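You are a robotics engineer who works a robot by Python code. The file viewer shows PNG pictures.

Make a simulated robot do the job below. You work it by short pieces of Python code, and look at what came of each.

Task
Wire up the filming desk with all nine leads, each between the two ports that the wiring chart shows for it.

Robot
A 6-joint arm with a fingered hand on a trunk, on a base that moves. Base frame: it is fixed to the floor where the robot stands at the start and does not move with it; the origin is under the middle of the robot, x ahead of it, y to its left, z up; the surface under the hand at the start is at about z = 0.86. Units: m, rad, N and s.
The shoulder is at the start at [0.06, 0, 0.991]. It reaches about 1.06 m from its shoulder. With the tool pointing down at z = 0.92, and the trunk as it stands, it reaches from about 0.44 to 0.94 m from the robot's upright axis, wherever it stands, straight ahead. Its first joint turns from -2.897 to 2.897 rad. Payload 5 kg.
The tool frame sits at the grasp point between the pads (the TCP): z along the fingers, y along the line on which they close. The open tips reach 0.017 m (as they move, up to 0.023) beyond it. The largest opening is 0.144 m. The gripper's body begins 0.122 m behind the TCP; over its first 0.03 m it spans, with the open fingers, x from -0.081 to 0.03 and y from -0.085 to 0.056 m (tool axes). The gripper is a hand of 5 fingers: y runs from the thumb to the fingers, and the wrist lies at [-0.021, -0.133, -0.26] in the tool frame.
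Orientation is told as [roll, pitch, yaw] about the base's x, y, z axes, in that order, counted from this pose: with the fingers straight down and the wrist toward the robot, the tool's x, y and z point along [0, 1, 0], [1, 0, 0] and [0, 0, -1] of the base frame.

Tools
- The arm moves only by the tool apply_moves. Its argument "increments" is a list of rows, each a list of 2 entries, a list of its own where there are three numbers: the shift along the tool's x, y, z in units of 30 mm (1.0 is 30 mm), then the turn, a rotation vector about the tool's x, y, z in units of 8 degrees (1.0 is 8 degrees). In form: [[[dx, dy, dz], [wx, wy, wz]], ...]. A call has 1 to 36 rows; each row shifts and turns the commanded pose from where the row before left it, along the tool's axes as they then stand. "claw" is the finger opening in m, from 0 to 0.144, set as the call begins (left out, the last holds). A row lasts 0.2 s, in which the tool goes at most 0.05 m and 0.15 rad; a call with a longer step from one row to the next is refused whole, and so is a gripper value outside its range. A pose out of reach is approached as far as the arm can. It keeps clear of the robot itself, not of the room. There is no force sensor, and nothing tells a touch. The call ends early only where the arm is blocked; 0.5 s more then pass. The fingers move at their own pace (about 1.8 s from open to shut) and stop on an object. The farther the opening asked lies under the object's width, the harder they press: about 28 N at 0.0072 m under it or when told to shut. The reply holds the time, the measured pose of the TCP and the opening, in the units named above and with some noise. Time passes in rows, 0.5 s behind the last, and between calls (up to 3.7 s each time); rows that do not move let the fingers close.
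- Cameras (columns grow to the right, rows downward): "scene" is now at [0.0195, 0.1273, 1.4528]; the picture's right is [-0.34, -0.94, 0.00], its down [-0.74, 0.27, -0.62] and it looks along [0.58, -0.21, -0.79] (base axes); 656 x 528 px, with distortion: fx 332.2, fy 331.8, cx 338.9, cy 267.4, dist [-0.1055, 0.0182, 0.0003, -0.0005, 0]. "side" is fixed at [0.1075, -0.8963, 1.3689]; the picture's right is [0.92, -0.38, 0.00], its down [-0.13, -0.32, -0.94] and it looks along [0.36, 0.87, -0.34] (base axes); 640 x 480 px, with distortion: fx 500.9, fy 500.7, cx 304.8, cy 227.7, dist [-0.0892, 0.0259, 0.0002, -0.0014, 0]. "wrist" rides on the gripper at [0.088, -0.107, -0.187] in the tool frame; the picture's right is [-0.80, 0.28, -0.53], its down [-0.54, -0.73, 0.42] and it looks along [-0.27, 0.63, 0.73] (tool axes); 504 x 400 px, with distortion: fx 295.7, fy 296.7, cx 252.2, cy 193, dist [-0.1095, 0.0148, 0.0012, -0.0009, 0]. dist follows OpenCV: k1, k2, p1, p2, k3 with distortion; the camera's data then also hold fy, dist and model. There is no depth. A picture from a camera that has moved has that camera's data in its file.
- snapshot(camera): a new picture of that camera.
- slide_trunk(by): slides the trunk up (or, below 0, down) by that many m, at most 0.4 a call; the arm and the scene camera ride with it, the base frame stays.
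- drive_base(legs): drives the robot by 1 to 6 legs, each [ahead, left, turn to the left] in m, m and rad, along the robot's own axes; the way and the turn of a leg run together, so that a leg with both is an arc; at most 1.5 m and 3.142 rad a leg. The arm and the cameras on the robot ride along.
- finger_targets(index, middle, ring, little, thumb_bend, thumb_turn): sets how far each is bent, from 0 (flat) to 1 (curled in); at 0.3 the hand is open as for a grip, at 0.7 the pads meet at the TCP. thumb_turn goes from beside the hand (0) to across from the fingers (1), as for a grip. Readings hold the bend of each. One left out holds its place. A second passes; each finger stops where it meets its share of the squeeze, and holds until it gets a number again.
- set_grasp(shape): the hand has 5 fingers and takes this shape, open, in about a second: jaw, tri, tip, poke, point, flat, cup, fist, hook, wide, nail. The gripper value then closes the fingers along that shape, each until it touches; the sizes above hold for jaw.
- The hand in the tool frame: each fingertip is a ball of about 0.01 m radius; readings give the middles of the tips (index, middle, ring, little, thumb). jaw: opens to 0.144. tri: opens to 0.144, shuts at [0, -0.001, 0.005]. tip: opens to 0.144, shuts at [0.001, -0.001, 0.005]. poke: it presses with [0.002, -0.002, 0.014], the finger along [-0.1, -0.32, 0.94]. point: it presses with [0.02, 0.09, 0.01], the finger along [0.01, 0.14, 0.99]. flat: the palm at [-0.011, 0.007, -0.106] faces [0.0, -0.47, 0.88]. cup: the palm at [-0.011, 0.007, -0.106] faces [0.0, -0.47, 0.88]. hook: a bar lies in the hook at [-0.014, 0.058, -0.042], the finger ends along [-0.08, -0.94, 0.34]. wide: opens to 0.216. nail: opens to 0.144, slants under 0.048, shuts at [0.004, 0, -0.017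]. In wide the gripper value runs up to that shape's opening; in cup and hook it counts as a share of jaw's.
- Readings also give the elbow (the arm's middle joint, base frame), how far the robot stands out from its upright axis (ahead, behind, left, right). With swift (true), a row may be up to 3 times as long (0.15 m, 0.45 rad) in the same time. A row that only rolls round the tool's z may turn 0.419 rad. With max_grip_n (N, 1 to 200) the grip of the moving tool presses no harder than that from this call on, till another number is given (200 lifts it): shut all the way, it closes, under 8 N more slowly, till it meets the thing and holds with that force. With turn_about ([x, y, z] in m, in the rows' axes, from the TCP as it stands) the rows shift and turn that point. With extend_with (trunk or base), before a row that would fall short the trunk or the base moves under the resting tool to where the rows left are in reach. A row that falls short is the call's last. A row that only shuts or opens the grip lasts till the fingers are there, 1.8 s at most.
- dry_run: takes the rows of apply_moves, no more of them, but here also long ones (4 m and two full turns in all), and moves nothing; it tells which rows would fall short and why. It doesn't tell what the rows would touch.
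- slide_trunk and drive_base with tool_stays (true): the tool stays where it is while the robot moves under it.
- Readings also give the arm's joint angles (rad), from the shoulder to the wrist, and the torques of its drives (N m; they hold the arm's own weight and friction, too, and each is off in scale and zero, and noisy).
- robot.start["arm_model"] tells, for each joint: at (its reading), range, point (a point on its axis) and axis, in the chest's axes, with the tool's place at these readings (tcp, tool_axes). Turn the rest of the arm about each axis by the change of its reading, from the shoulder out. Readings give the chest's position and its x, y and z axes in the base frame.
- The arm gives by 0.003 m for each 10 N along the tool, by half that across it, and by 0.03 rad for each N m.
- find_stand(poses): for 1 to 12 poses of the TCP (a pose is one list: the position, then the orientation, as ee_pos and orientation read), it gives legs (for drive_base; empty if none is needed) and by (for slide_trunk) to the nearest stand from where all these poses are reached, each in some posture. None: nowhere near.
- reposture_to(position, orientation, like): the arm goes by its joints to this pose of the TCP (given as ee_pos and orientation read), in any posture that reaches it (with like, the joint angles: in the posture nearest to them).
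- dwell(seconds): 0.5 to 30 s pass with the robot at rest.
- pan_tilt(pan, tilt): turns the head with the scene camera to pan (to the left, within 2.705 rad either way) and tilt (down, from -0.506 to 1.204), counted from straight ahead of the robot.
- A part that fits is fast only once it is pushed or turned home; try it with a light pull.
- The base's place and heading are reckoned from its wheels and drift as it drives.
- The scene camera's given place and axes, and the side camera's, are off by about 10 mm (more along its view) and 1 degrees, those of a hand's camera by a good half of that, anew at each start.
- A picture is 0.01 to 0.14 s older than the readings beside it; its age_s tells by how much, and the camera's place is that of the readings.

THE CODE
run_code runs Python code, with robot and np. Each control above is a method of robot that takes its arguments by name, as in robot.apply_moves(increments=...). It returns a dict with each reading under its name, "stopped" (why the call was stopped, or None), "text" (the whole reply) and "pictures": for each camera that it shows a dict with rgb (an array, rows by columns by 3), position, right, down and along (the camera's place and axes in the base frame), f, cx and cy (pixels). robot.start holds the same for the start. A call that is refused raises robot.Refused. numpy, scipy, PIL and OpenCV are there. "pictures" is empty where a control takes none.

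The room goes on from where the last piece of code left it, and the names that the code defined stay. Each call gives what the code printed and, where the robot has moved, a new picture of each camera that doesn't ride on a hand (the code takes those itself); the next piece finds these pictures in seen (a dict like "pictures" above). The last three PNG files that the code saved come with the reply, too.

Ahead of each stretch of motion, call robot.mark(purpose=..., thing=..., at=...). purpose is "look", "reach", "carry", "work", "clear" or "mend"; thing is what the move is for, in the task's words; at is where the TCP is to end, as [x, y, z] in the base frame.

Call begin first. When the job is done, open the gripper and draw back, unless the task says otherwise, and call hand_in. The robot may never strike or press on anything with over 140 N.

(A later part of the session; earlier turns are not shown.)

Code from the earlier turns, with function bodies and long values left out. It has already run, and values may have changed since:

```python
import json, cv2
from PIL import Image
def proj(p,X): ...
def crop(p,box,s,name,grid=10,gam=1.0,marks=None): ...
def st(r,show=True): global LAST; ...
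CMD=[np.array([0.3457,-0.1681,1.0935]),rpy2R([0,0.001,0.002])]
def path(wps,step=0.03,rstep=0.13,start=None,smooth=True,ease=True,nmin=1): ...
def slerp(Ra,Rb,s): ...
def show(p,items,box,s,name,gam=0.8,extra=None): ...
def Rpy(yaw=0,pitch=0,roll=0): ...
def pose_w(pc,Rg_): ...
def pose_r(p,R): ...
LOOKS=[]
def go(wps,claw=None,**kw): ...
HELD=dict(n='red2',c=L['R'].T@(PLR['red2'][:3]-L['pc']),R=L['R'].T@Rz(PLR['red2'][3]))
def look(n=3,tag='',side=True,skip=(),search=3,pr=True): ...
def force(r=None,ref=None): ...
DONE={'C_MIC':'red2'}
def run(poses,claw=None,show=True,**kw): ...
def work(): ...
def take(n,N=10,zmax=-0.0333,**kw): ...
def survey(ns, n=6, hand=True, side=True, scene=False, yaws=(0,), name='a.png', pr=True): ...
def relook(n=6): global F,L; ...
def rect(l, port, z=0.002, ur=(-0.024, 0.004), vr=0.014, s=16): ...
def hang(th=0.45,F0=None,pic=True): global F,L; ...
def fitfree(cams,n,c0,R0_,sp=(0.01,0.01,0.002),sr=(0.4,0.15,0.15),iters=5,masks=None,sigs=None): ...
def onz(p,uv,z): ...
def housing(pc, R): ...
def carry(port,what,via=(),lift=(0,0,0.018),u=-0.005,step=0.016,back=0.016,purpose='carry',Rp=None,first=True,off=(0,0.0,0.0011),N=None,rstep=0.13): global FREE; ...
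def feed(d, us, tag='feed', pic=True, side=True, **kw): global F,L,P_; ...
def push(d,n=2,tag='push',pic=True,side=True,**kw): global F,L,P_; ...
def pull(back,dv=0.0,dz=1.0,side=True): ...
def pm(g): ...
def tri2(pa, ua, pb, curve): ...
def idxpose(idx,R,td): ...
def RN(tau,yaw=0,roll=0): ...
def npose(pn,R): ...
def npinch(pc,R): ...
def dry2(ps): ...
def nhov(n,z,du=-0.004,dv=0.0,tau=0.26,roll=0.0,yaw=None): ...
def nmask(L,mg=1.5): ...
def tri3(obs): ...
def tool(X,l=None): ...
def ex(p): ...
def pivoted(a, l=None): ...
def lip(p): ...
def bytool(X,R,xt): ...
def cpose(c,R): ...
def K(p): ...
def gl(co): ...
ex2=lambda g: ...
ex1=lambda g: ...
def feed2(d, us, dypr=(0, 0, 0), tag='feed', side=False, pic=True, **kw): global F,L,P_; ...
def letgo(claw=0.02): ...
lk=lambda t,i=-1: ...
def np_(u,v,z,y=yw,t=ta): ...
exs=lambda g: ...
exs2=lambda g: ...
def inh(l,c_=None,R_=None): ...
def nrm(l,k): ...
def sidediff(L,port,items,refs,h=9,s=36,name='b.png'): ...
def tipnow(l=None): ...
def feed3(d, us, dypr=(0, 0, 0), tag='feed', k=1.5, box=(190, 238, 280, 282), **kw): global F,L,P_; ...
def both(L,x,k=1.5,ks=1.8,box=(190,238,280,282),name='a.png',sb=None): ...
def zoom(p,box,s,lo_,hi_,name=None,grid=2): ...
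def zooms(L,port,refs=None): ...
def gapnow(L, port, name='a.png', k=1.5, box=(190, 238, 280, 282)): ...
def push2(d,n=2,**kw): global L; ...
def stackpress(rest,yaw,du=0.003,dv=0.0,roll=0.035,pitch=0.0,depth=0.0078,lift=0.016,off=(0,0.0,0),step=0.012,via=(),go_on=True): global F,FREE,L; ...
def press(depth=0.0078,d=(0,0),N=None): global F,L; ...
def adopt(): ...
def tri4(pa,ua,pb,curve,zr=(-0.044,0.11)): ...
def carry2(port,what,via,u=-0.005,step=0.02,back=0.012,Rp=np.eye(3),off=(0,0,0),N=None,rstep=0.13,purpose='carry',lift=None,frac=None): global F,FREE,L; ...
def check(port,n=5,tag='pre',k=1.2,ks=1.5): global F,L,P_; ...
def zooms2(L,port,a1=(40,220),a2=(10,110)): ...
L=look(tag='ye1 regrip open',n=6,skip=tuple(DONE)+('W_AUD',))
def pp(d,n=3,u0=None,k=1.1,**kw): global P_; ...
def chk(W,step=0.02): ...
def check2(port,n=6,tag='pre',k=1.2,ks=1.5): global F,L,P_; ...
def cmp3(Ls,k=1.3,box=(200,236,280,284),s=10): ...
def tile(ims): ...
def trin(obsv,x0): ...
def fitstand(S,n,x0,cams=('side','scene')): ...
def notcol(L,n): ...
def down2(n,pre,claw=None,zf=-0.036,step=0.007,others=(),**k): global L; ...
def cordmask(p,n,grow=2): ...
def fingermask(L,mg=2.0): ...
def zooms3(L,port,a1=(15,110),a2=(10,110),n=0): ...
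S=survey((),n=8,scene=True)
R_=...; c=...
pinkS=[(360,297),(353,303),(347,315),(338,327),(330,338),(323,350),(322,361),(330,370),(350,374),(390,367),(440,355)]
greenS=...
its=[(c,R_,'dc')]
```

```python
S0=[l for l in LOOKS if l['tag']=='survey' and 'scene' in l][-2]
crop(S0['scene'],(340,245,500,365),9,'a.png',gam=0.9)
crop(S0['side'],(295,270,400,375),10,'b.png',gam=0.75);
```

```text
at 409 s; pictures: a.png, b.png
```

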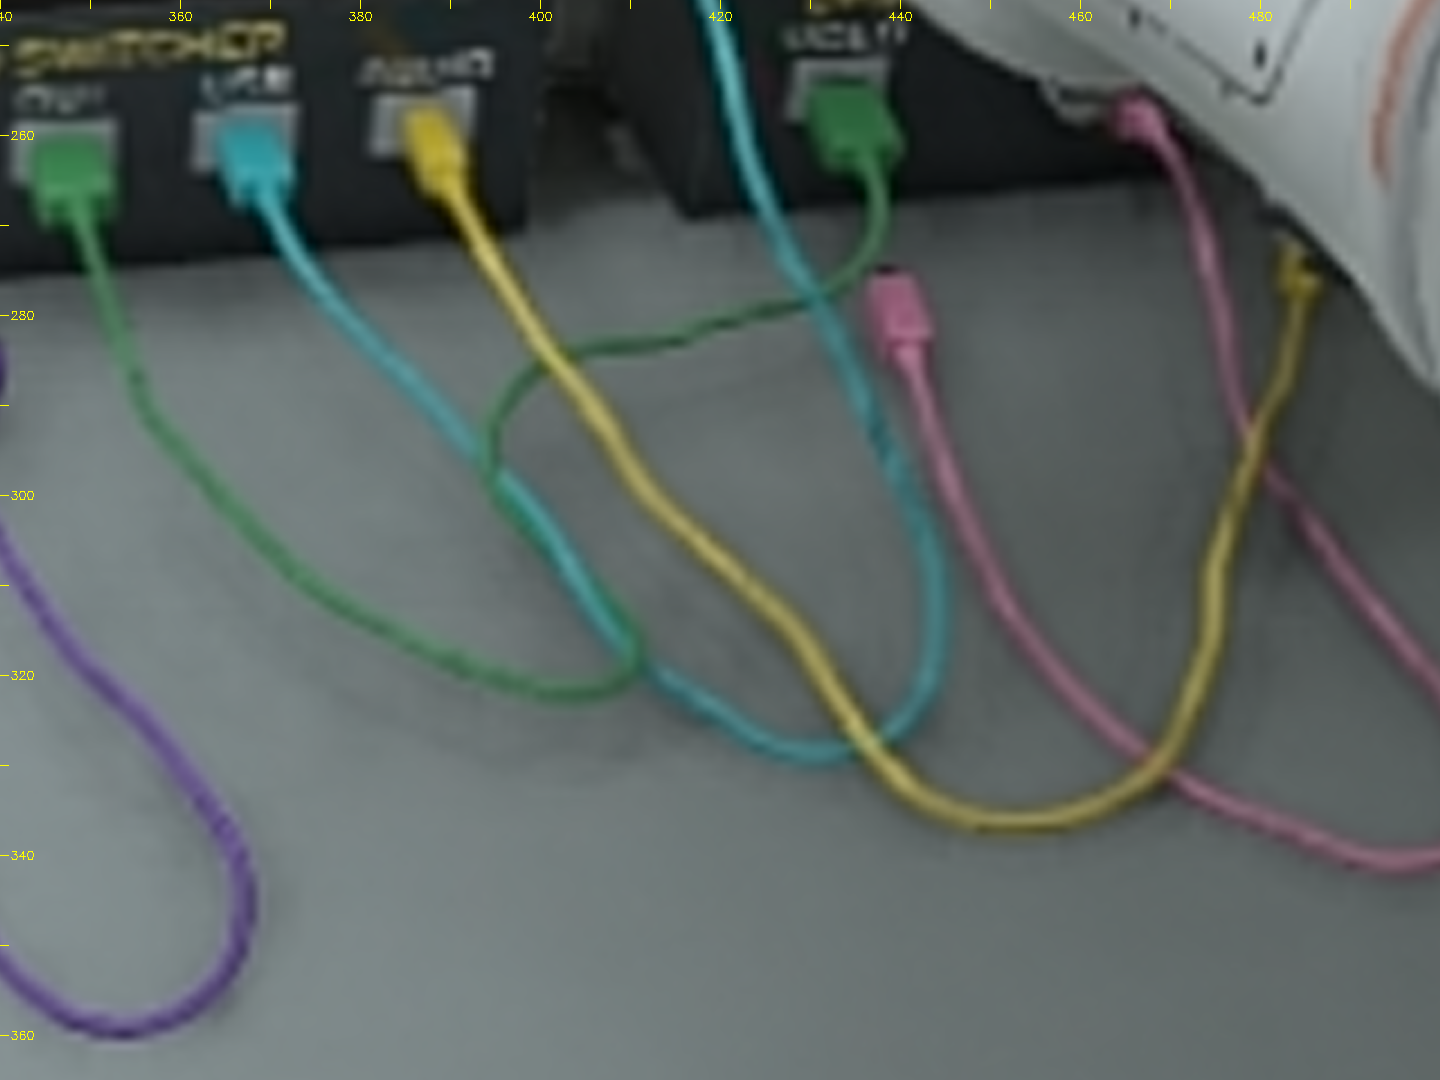

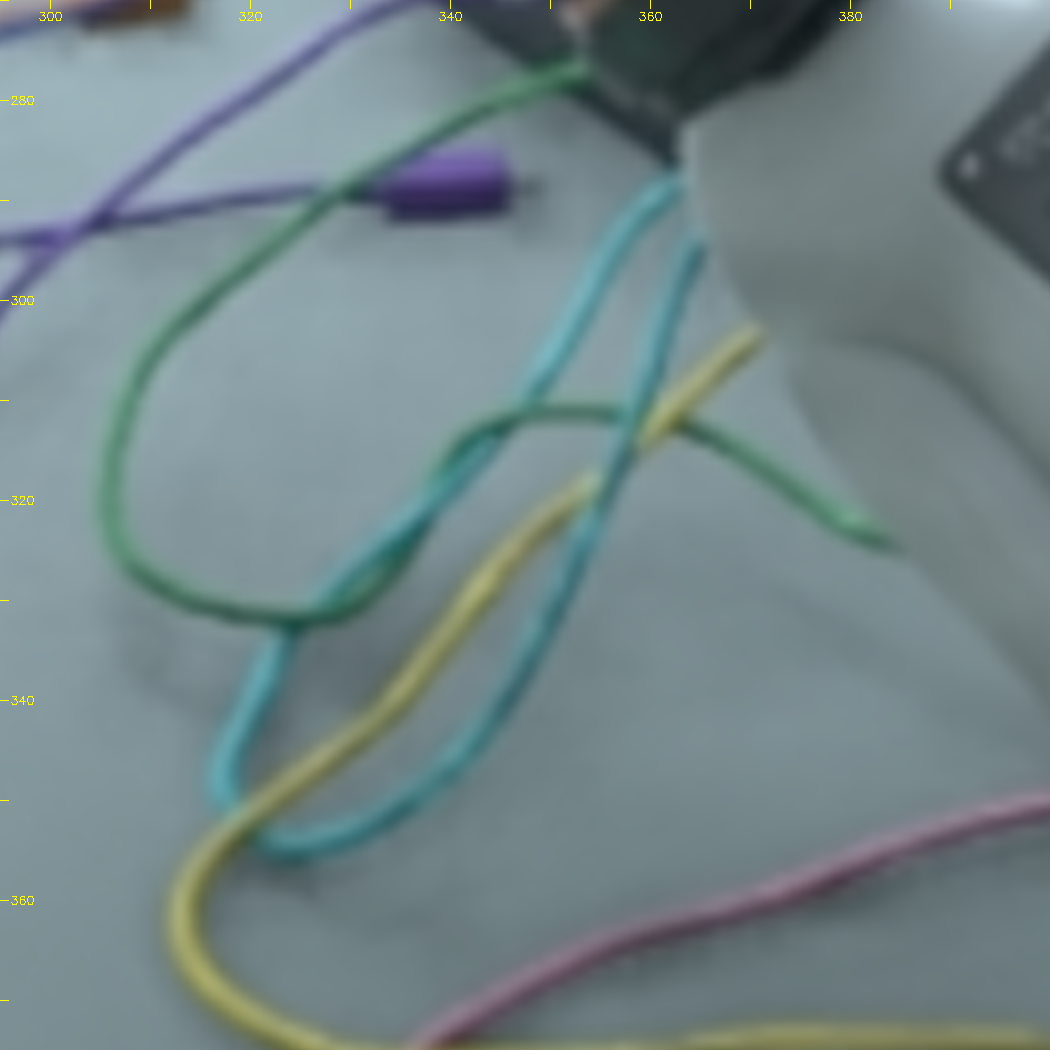

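```python
tS=[(371,285),(362,289),(356,297),(349,309),(340,319),(330,328),(322,336)]
for px in[(371,270),(374,275),(378,280),(385,287),(393,295),(402,307)]: print('teal',tri4(S0['scene'],px,S0['side'],tS,zr=(-0.044,0.02)))
gS=[(385,325),(372,317),(362,312),(350,311),(343,313),(338,319),(335,326)]
for px in[(420,281),(410,283),(402,285),(396,290),(394,297)]: print('green',tri4(S0['scene'],px,S0['side'],gS,zr=(-0.044,0.02)))
yS=[(385,296),(371,303),(360,313),(348,322),(340,332),(333,341),(320,351)]
for px in[(393,271),(398,279),(404,288),(412,300),(425,312)]: print('yellow',tri4(S0['scene'],px,S0['side'],yS,zr=(-0.044,0.02)))
# index knuckles in the tip shape, from three side views
def handpt(obsv):
    from scipy.optimize import least_squares
    r=least_squares(lambda x:np.concatenate([proj(l[c],l['pc']+l['R']@x/1000)[0]-np.array(u) for l,c,u in obsv]),np.zeros(3));return r.x.round(0),np.abs(r.fun).max().round(1)
ims=[]
for l in (lk('pi2 shut'),LOOKS[138],LOOKS[195],lk('pi1 pre')):
    c0=proj(l['side'],l['pc'])[0];ims.append(crop(l['side'],(c0[0]-70,c0[1]-50,c0[0]+30,c0[1]+30),8,None,gam=0.65))
Image.fromarray(tile(ims)).save('a.png')
crop(lk('pi2 shut')['cam'],(200,100,400,330),5,'b.png',gam=0.7);
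```

```text
teal ([-42.0, -50.0, 0.0], np.float64(0.1))
teal ([-59.0, -54.0, -3.0], np.float64(0.2))
teal ([-72.0, -60.0, -8.0], np.float64(0.1))
teal ([-91.0, -72.0, -15.0], np.float64(0.2))
teal ([-114.0, -85.0, -21.0], np.float64(0.2))
teal ([-146.0, -97.0, -30.0], np.float64(0.2))
green ([-78.0, -161.0, -18.0], np.float64(0.3))
green ([-85.0, -134.0, -15.0], np.float64(0.1))
green ([-90.0, -113.0, -14.0], np.float64(0.1))
green ([-105.0, -94.0, -15.0], np.float64(0.2))
green ([-121.0, -86.0, -21.0], np.float64(0.0))
yellow ([-51.0, -101.0, -2.0], np.float64(0.2))
yellow ([-78.0, -106.0, -6.0], np.float64(0.2))
yellow ([-104.0, -113.0, -12.0], np.float64(0.2))
yellow ([-137.0, -122.0, -21.0], np.float64(0.1))
yellow ([-171.0, -141.0, -28.0], np.float64(0.1))
at 409 s; pictures: a.png, b.png
```

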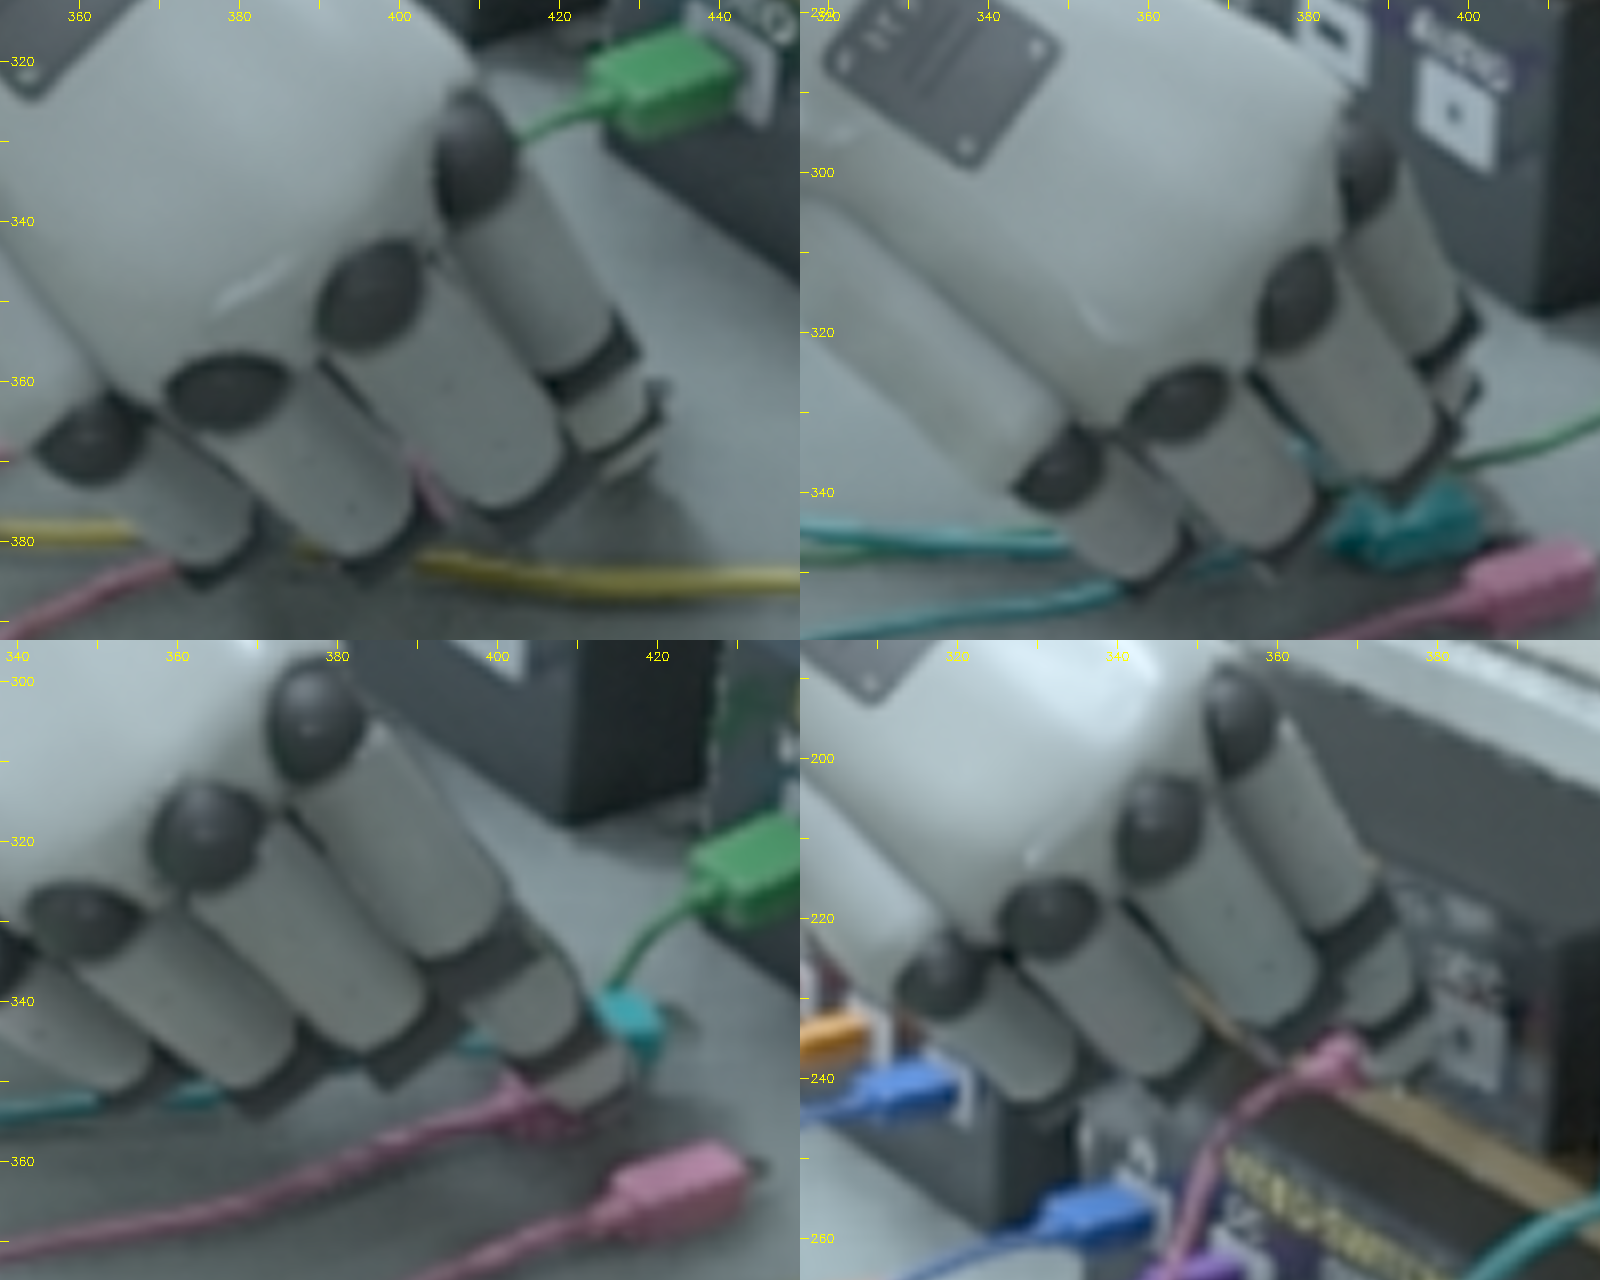

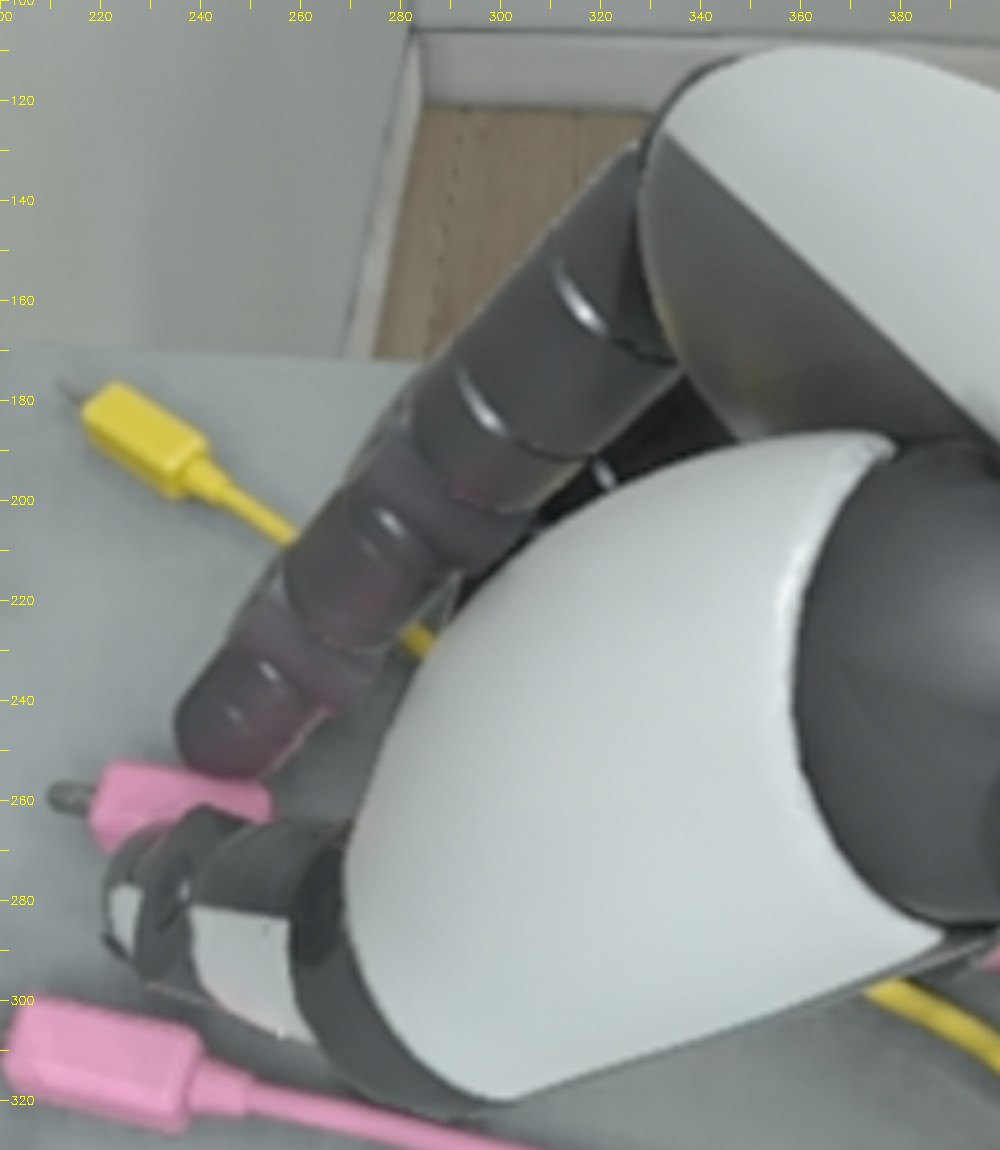

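```python
Ls=(lk('pi2 shut'),LOOKS[138],LOOKS[195],lk('pi1 pre'))
KN={}
for nm,px,w in(('iDIP',[(426,365),(398,329),(406,344),(373,232)],(260,229)),('iPIP',[(422,357),(397,321),(398,334),(369,221)],(286,196)),('iMCP',[(410,332),(388,299),(378,305),(356,195)],(345,140)),
  ('mPIP',[(412,371),(391,334),(386,342),(359,229)],None),('rPIP',[(394,378),(375,342),(369,349),(345,236)],None),('lPIP',[(375,380),(359,347),(352,348),(330,239)],None),
  ('mMCP',[(396,349),(379,316),(364,320),(345,209)],None),('rMCP',[(378,361),(364,329),(348,330),(331,220)],None),('lMCP',[(362,367),(349,337),(334,335),(318,227)],None)):
    ob=[(l,'side',u) for l,u in zip(Ls,px)]+([(Ls[0],'cam',w)] if w else []);KN[nm]=handpt(ob)[0];print(nm,*handpt(ob))
```

```text
iDIP [-10. -23.  16.] 3.6
iPIP [-30. -33.  45.] 2.7
iMCP [-65. -30.  99.] 3.5
mPIP [-59. -48.  41.] 2.1
rPIP [-83. -37.  27.] 1.4
lPIP [-108.  -25.   22.] 1.5
mMCP [-91. -42.  85.] 0.5
rMCP [-115.  -35.   65.] 0.5
lMCP [-134.  -23.   52.] 0.6
at 409 s; pictures: none, as the robot has not moved
```

```python
Rh=Rpy(0.55,0.04,0.03);cp,cR=pose_r(*CMD)
W=[(np.array([-0.058,-0.044,0.098]),slerp(cR,Rh,0.15)),(np.array([-0.078,-0.050,0.050]),slerp(cR,Rh,0.7)),(np.array([-0.069,-0.052,0.011]),Rh)]
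print(chk(W))
robot.mark(purpose='mend',thing='fallen pink plug: draw it out by its cord',at=pose_w(np.array([-0.067,-0.046,-0.029]),Rh)[0].tolist())
run(path([pose_w(*w) for w in W],step=0.02),claw=0.024,max_grip_n=20,show=False);FREE=LAST
L=look(tag='pi1 cord hover',n=4,skip=tuple(DONE));print((L['tips']*1000).round(1))
PINK=np.array([[-50,-35,-31],[-64,-44,-29],[-81,-59,-26],[-96,-74,-23]])/1000;TEAL=np.array([[-42,-50,0],[-59,-54,-3],[-72,-60,-8],[-91,-72,-15]])/1000
def marks(p,pts):
    def ex(o,b,s):
        for X in pts:
            for q in proj(p,X): cv2.circle(o,tuple(((q-b[:2])*s).round().astype(int)),4,(255,255,0),1)
    return ex
show(L['cam'],[(c,R_,'dc')],(150,190,310,350),7,'a.png',0.75,marks(L['cam'],[PINK,TEAL]));
```

```text
(8, np.float64(105.6))
look pi1 cord hover 3 ports; pinch [-68.2 -51.7  10.1] ypr [0.556 0.038 0.03 ] | vs cmd [ 0.8  0.3 -0.9] [ 0.006 -0.002  0.001] tipdist 43.5
[[-57.2 -69.7  10.4]
 [-79.6 -32.4   9.9]]
at 412 s; pictures: scene, side, a.png
```

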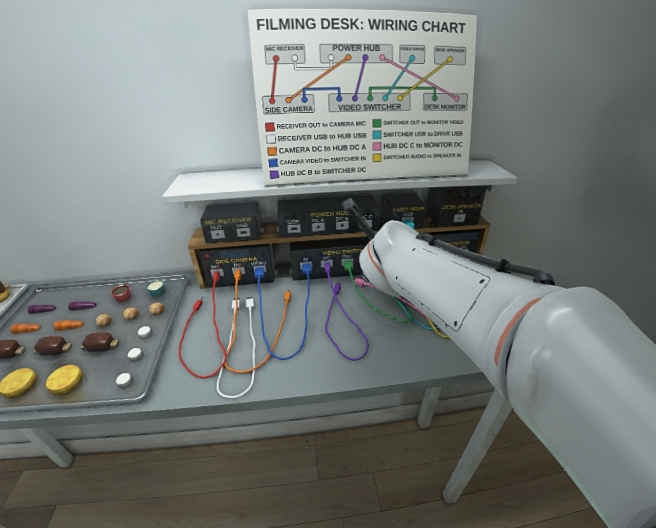

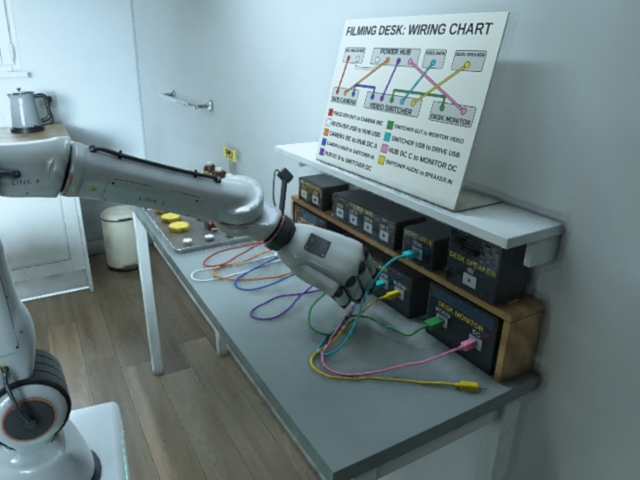

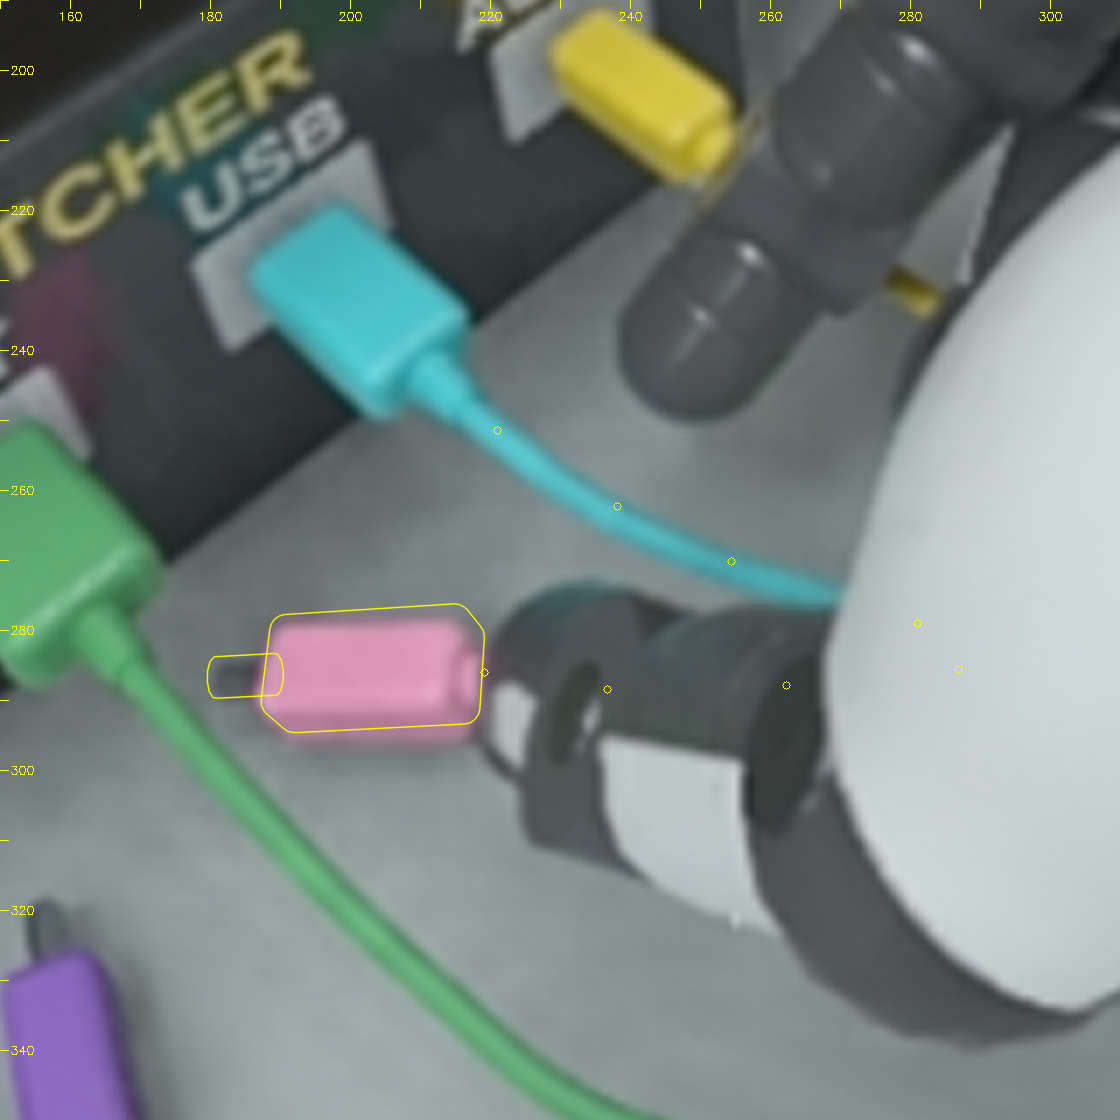

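```python
c,R_=fitfree([S['scene'],L['cam']],'pi1',c,R_,sp=(0.003,0.003,0.002),sr=(0.1,0.1,0.2),masks=[cordmask(S['scene'],'pi1',0),fingermask(L,1)],iters=4)
go([(np.array([-0.0675,-0.051,-0.012]),Rh),(np.array([-0.0655,-0.0455,-0.0285]),Rh)],step=0.012,show=False)
L=look(tag='pi1 cord open',n=4,skip=tuple(DONE));print((L['tips']*1000).round(1),force())
show(L['cam'],[(c,R_,'dc')],(170,210,290,310),10,'a.png',0.75,marks(L['cam'],[PINK,L['pc'][None]]));
```

```text
pi1 c [-38.  -24.4 -35.2] ypr [ 0.676  0.202 -0.07 ] sd [0.57 0.2  0.96 0.01 0.03 0.03] cost/n 1.1
look pi1 cord open 2 ports; pinch [-65.6 -46.2 -29. ] ypr [0.555 0.039 0.03 ] | vs cmd [-0.1 -0.7 -0.5] [ 0.005 -0.001  0.001] tipdist 43.5
[[-54.6 -64.3 -28.6]
 [-77.  -26.9 -29.2]] [-5.2 -0.5  1.3]
at 413 s; pictures: scene, side, a.png
```

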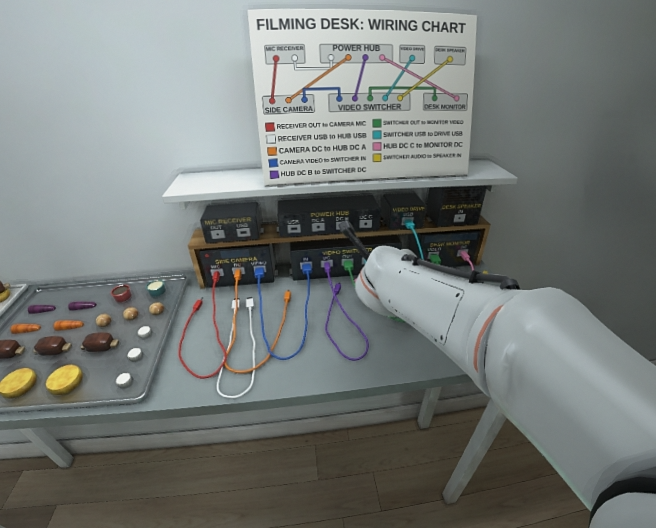

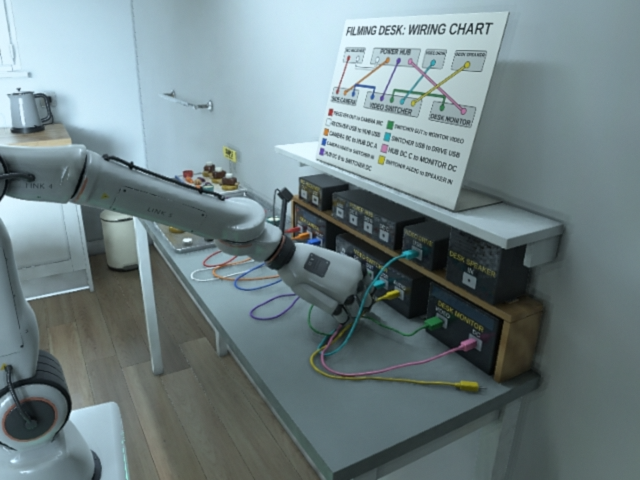

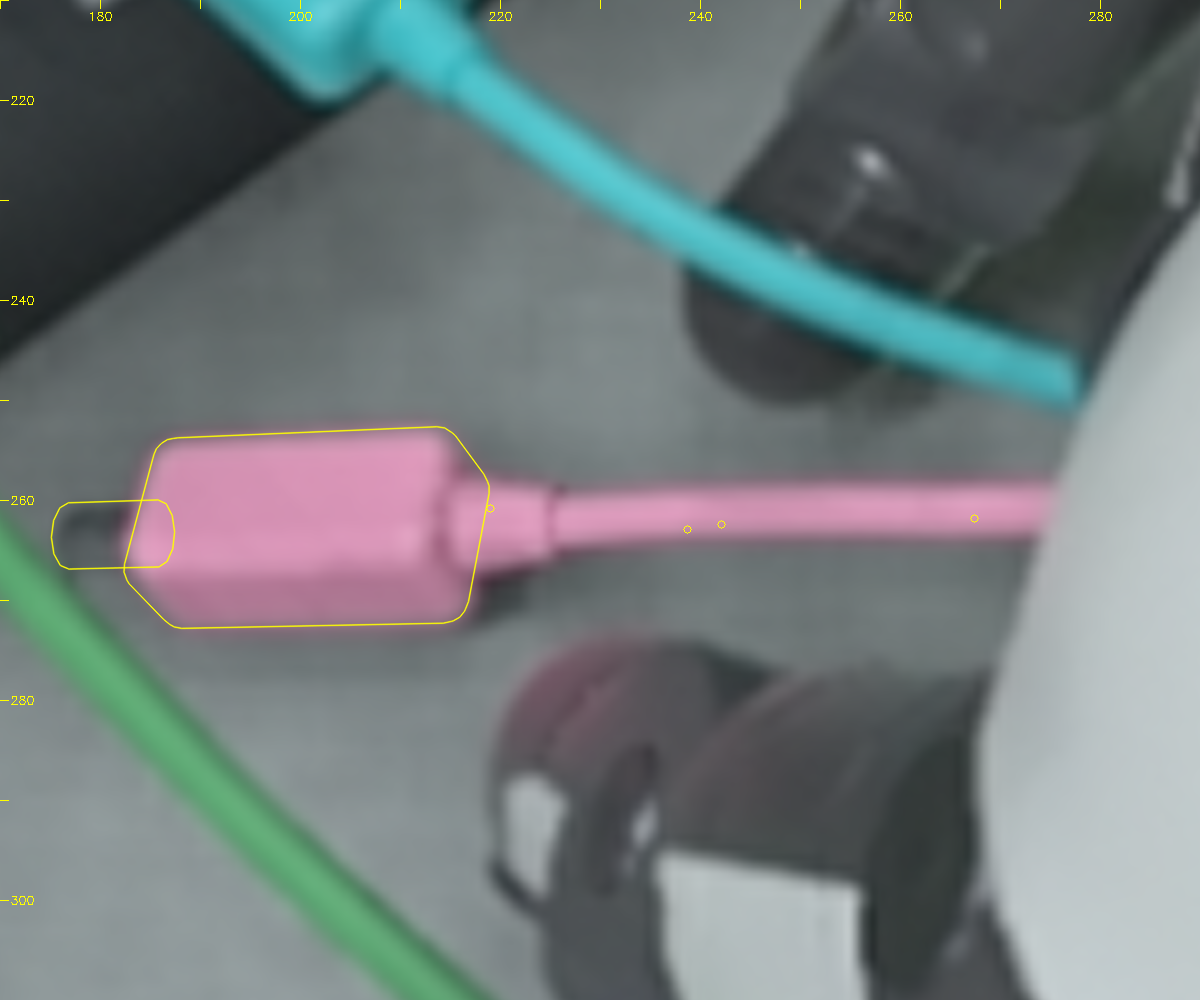

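```python
cp,cR=pose_r(*CMD)
run([pose_w(cp+[0.0003,-0.0003,0],cR)],claw=0.0,max_grip_n=8,show=False)
L=look(tag='pi1 cord shut',n=3,skip=tuple(DONE));print(LAST['gripper_width'],(L['tips']*1000).round(1))
show(L['cam'],[(c,R_,'dc')],(170,210,290,310),10,'a.png',0.75);
```

```text
look pi1 cord shut 2 ports; pinch [-64.3 -46.7 -29.2] ypr [0.555 0.038 0.03 ] | vs cmd [ 0.9 -0.9 -0.7] [ 0.005 -0.002  0.001] tipdist 21.2
0.0001 [[-56.8 -54.3 -29.1]
 [-69.9 -37.7 -29.7]]
at 415 s; pictures: scene, side, a.png
```

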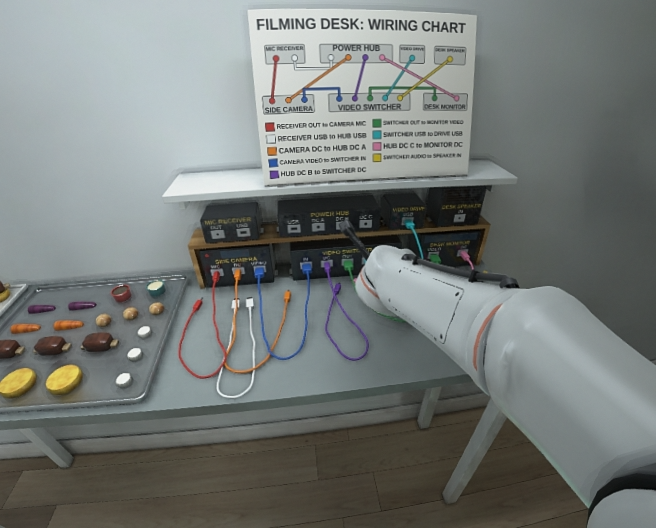

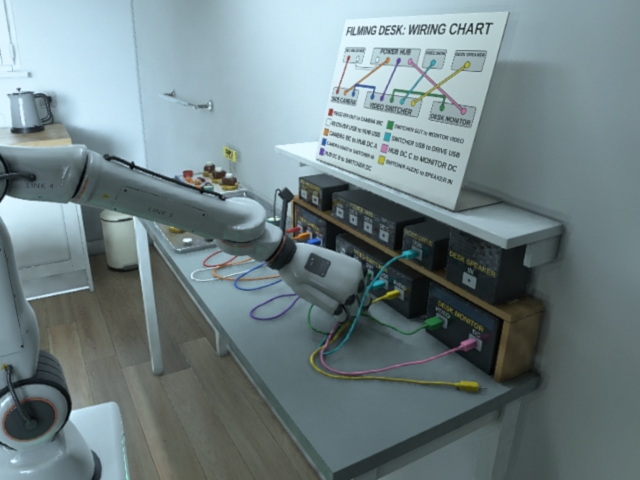

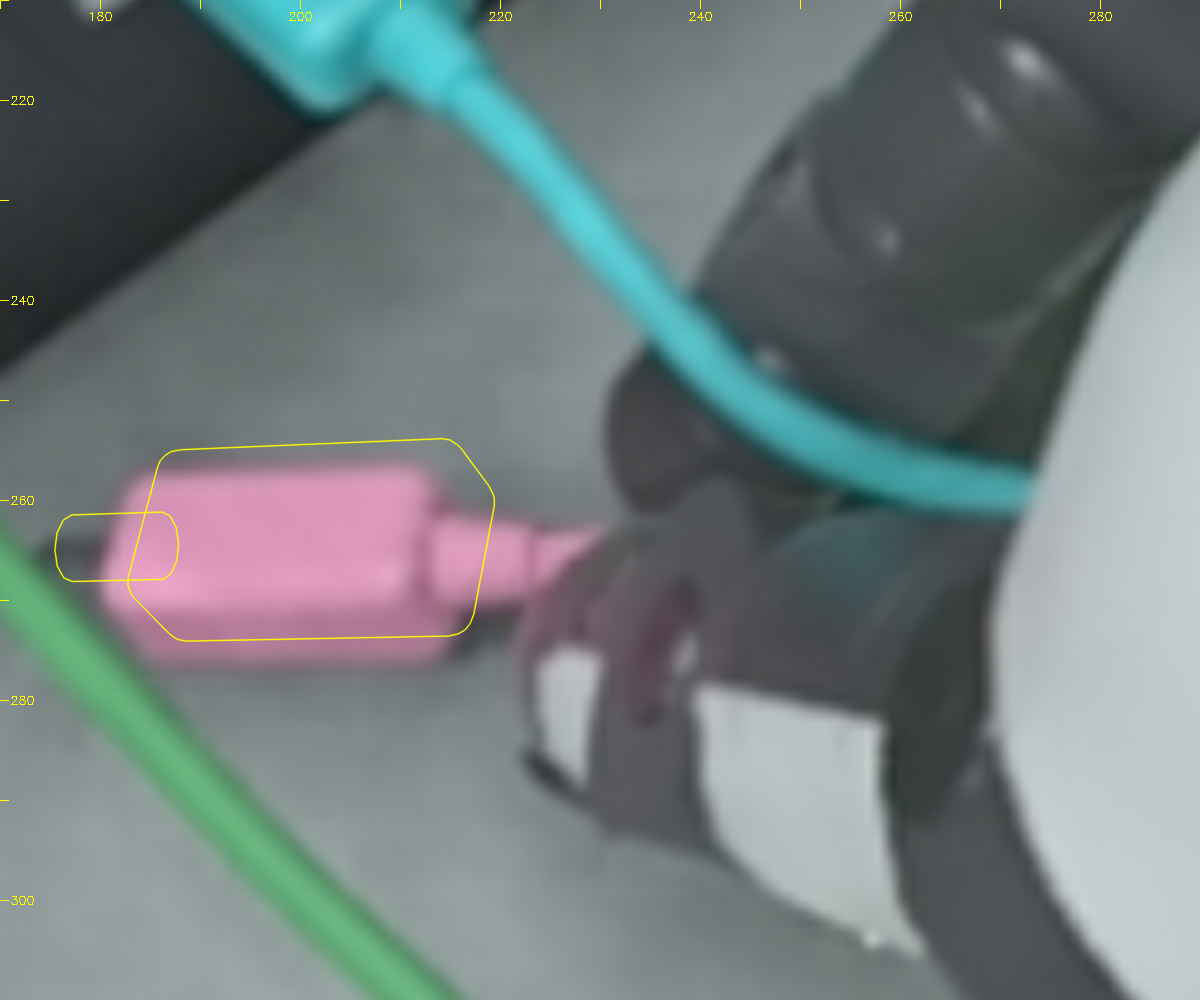

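```python
cp,cR=pose_r(*CMD)
tg=cp+[-0.052,-0.011,0.001]
robot.mark(purpose='mend',thing='draw the pink plug into the open by its cord',at=pose_w(tg,cR)[0].tolist())
go([(cp+[-0.02,-0.008,0.001],cR),(tg,cR)],step=0.011,show=False)
L=look(tag='pi1 drawn',n=4,skip=tuple(DONE));print(LAST['gripper_width'],(L['tips']*1000).round(1),force())
c2,R2=fitfree([L['cam']],'pi1',c+[-0.050,-0.010,0],R_,sp=(0.01,0.01,0.001),sr=(0.2,0.04,0.2),masks=[fingermask(L,1)],iters=5)
show(L['cam'],[(c2,R2,'dc')],(150,180,300,330),8,'a.png',0.75);
```

```text
look pi1 drawn 1 ports; pinch [-115.9  -56.8  -28.1] ypr [0.554 0.037 0.031] | vs cmd [ 1.3 -0.  -0.6] [ 0.004 -0.002  0.002] tipdist 19.9
0.0001 [[-111.   -61.8  -27. ]
 [-121.5  -44.9  -28.4]] [ 0.5 -1.  -3.7]
pi1 c [-89.6 -31.5 -35.7] ypr [ 0.687  0.215 -0.038] sd [0.55 0.21 0.85 0.01 0.02 0.03] cost/n 0.9
at 417 s; pictures: scene, side, a.png
```

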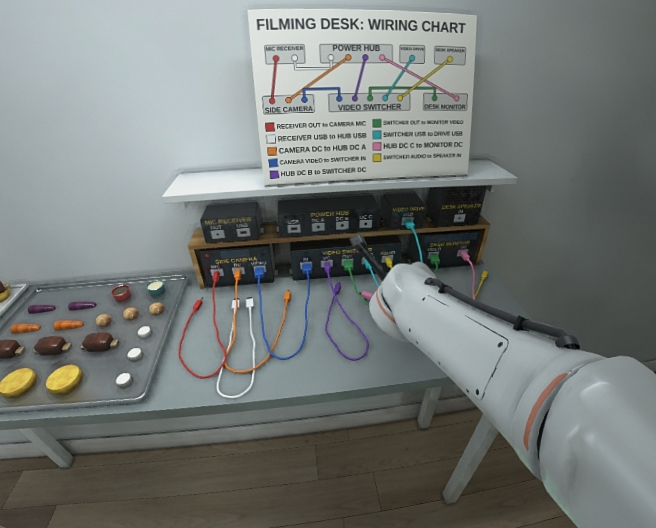

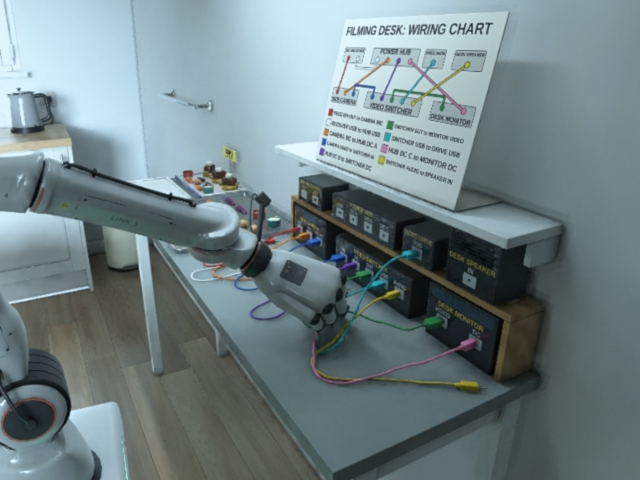

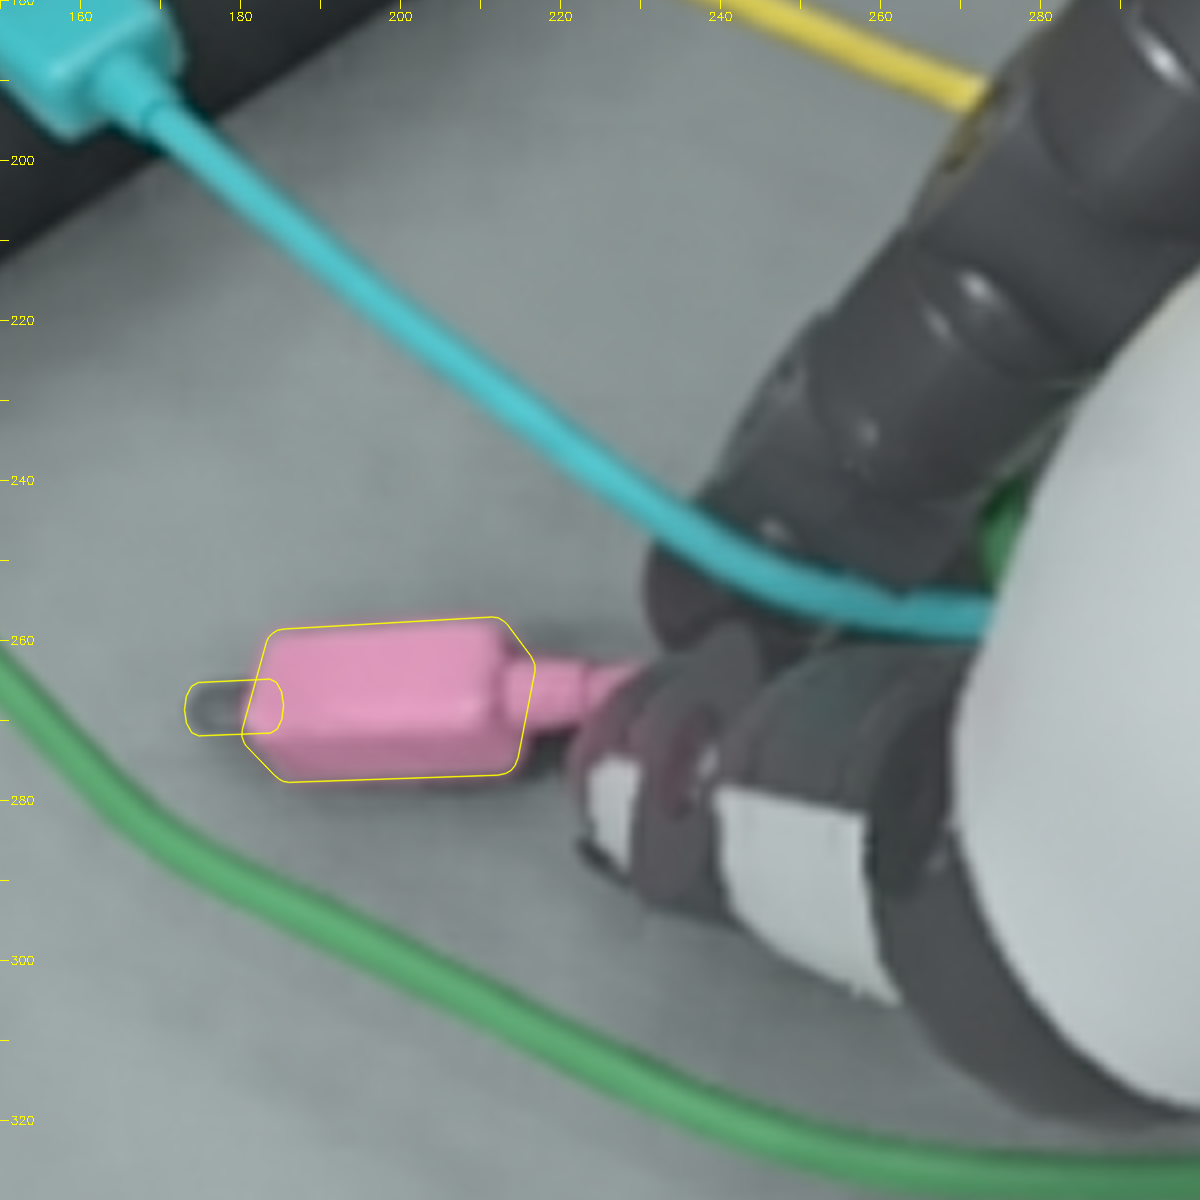

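```python
cp,cR=pose_r(*CMD)
Rh=Rpy(0.66,0.12,0.03)
robot.mark(purpose='reach',thing='pink plug for H_C',at=pose_w(np.array([-0.095,-0.036,-0.033]),Rh)[0].tolist())
run([pose_w(cp,cR)],claw=0.023,max_grip_n=20,show=False)
go([(cp+[0.004,-0.006,0.018],cR),(np.array([-0.106,-0.058,0.008]),slerp(cR,Rh,0.5)),(np.array([-0.097,-0.040,0.008]),Rh)],step=0.014,show=False)
FREE=LAST
L=look(tag='pi1 hover',n=4,skip=tuple(DONE));print(LAST['gripper_width'],(L['tips']*1000).round(1))
S=survey((),n=6,scene=True)
c2,R2=fitfree([L['cam']],'pi1',c2,R2,sp=(0.01,0.01,0.001),sr=(0.2,0.04,0.2),masks=[fingermask(L,1)],iters=5)
show(L['cam'],[(c2,R2,'dc')],(150,190,300,340),8,'a.png',0.75)
show(S['side'],[(c2,R2,'dc')],(290,270,400,390),9,'b.png',0.75);
```

```text
look pi1 hover 3 ports; pinch [-96.6 -40.6   8. ] ypr [0.663 0.117 0.032] | vs cmd [ 0.4 -0.6  0. ] [ 0.002 -0.001  0.003] tipdist 46.4
0.023 [[ -82.5  -59.4    8.3]
 [-110.4  -22.4    7.7]]
pi1 c [-96.8 -29.  -35.7] ypr [0.545 0.204 0.036] sd [0.95 0.7  1.   0.06 0.04 0.14] cost/n 1.1
at 420 s; pictures: scene, side, a.png, b.png
```

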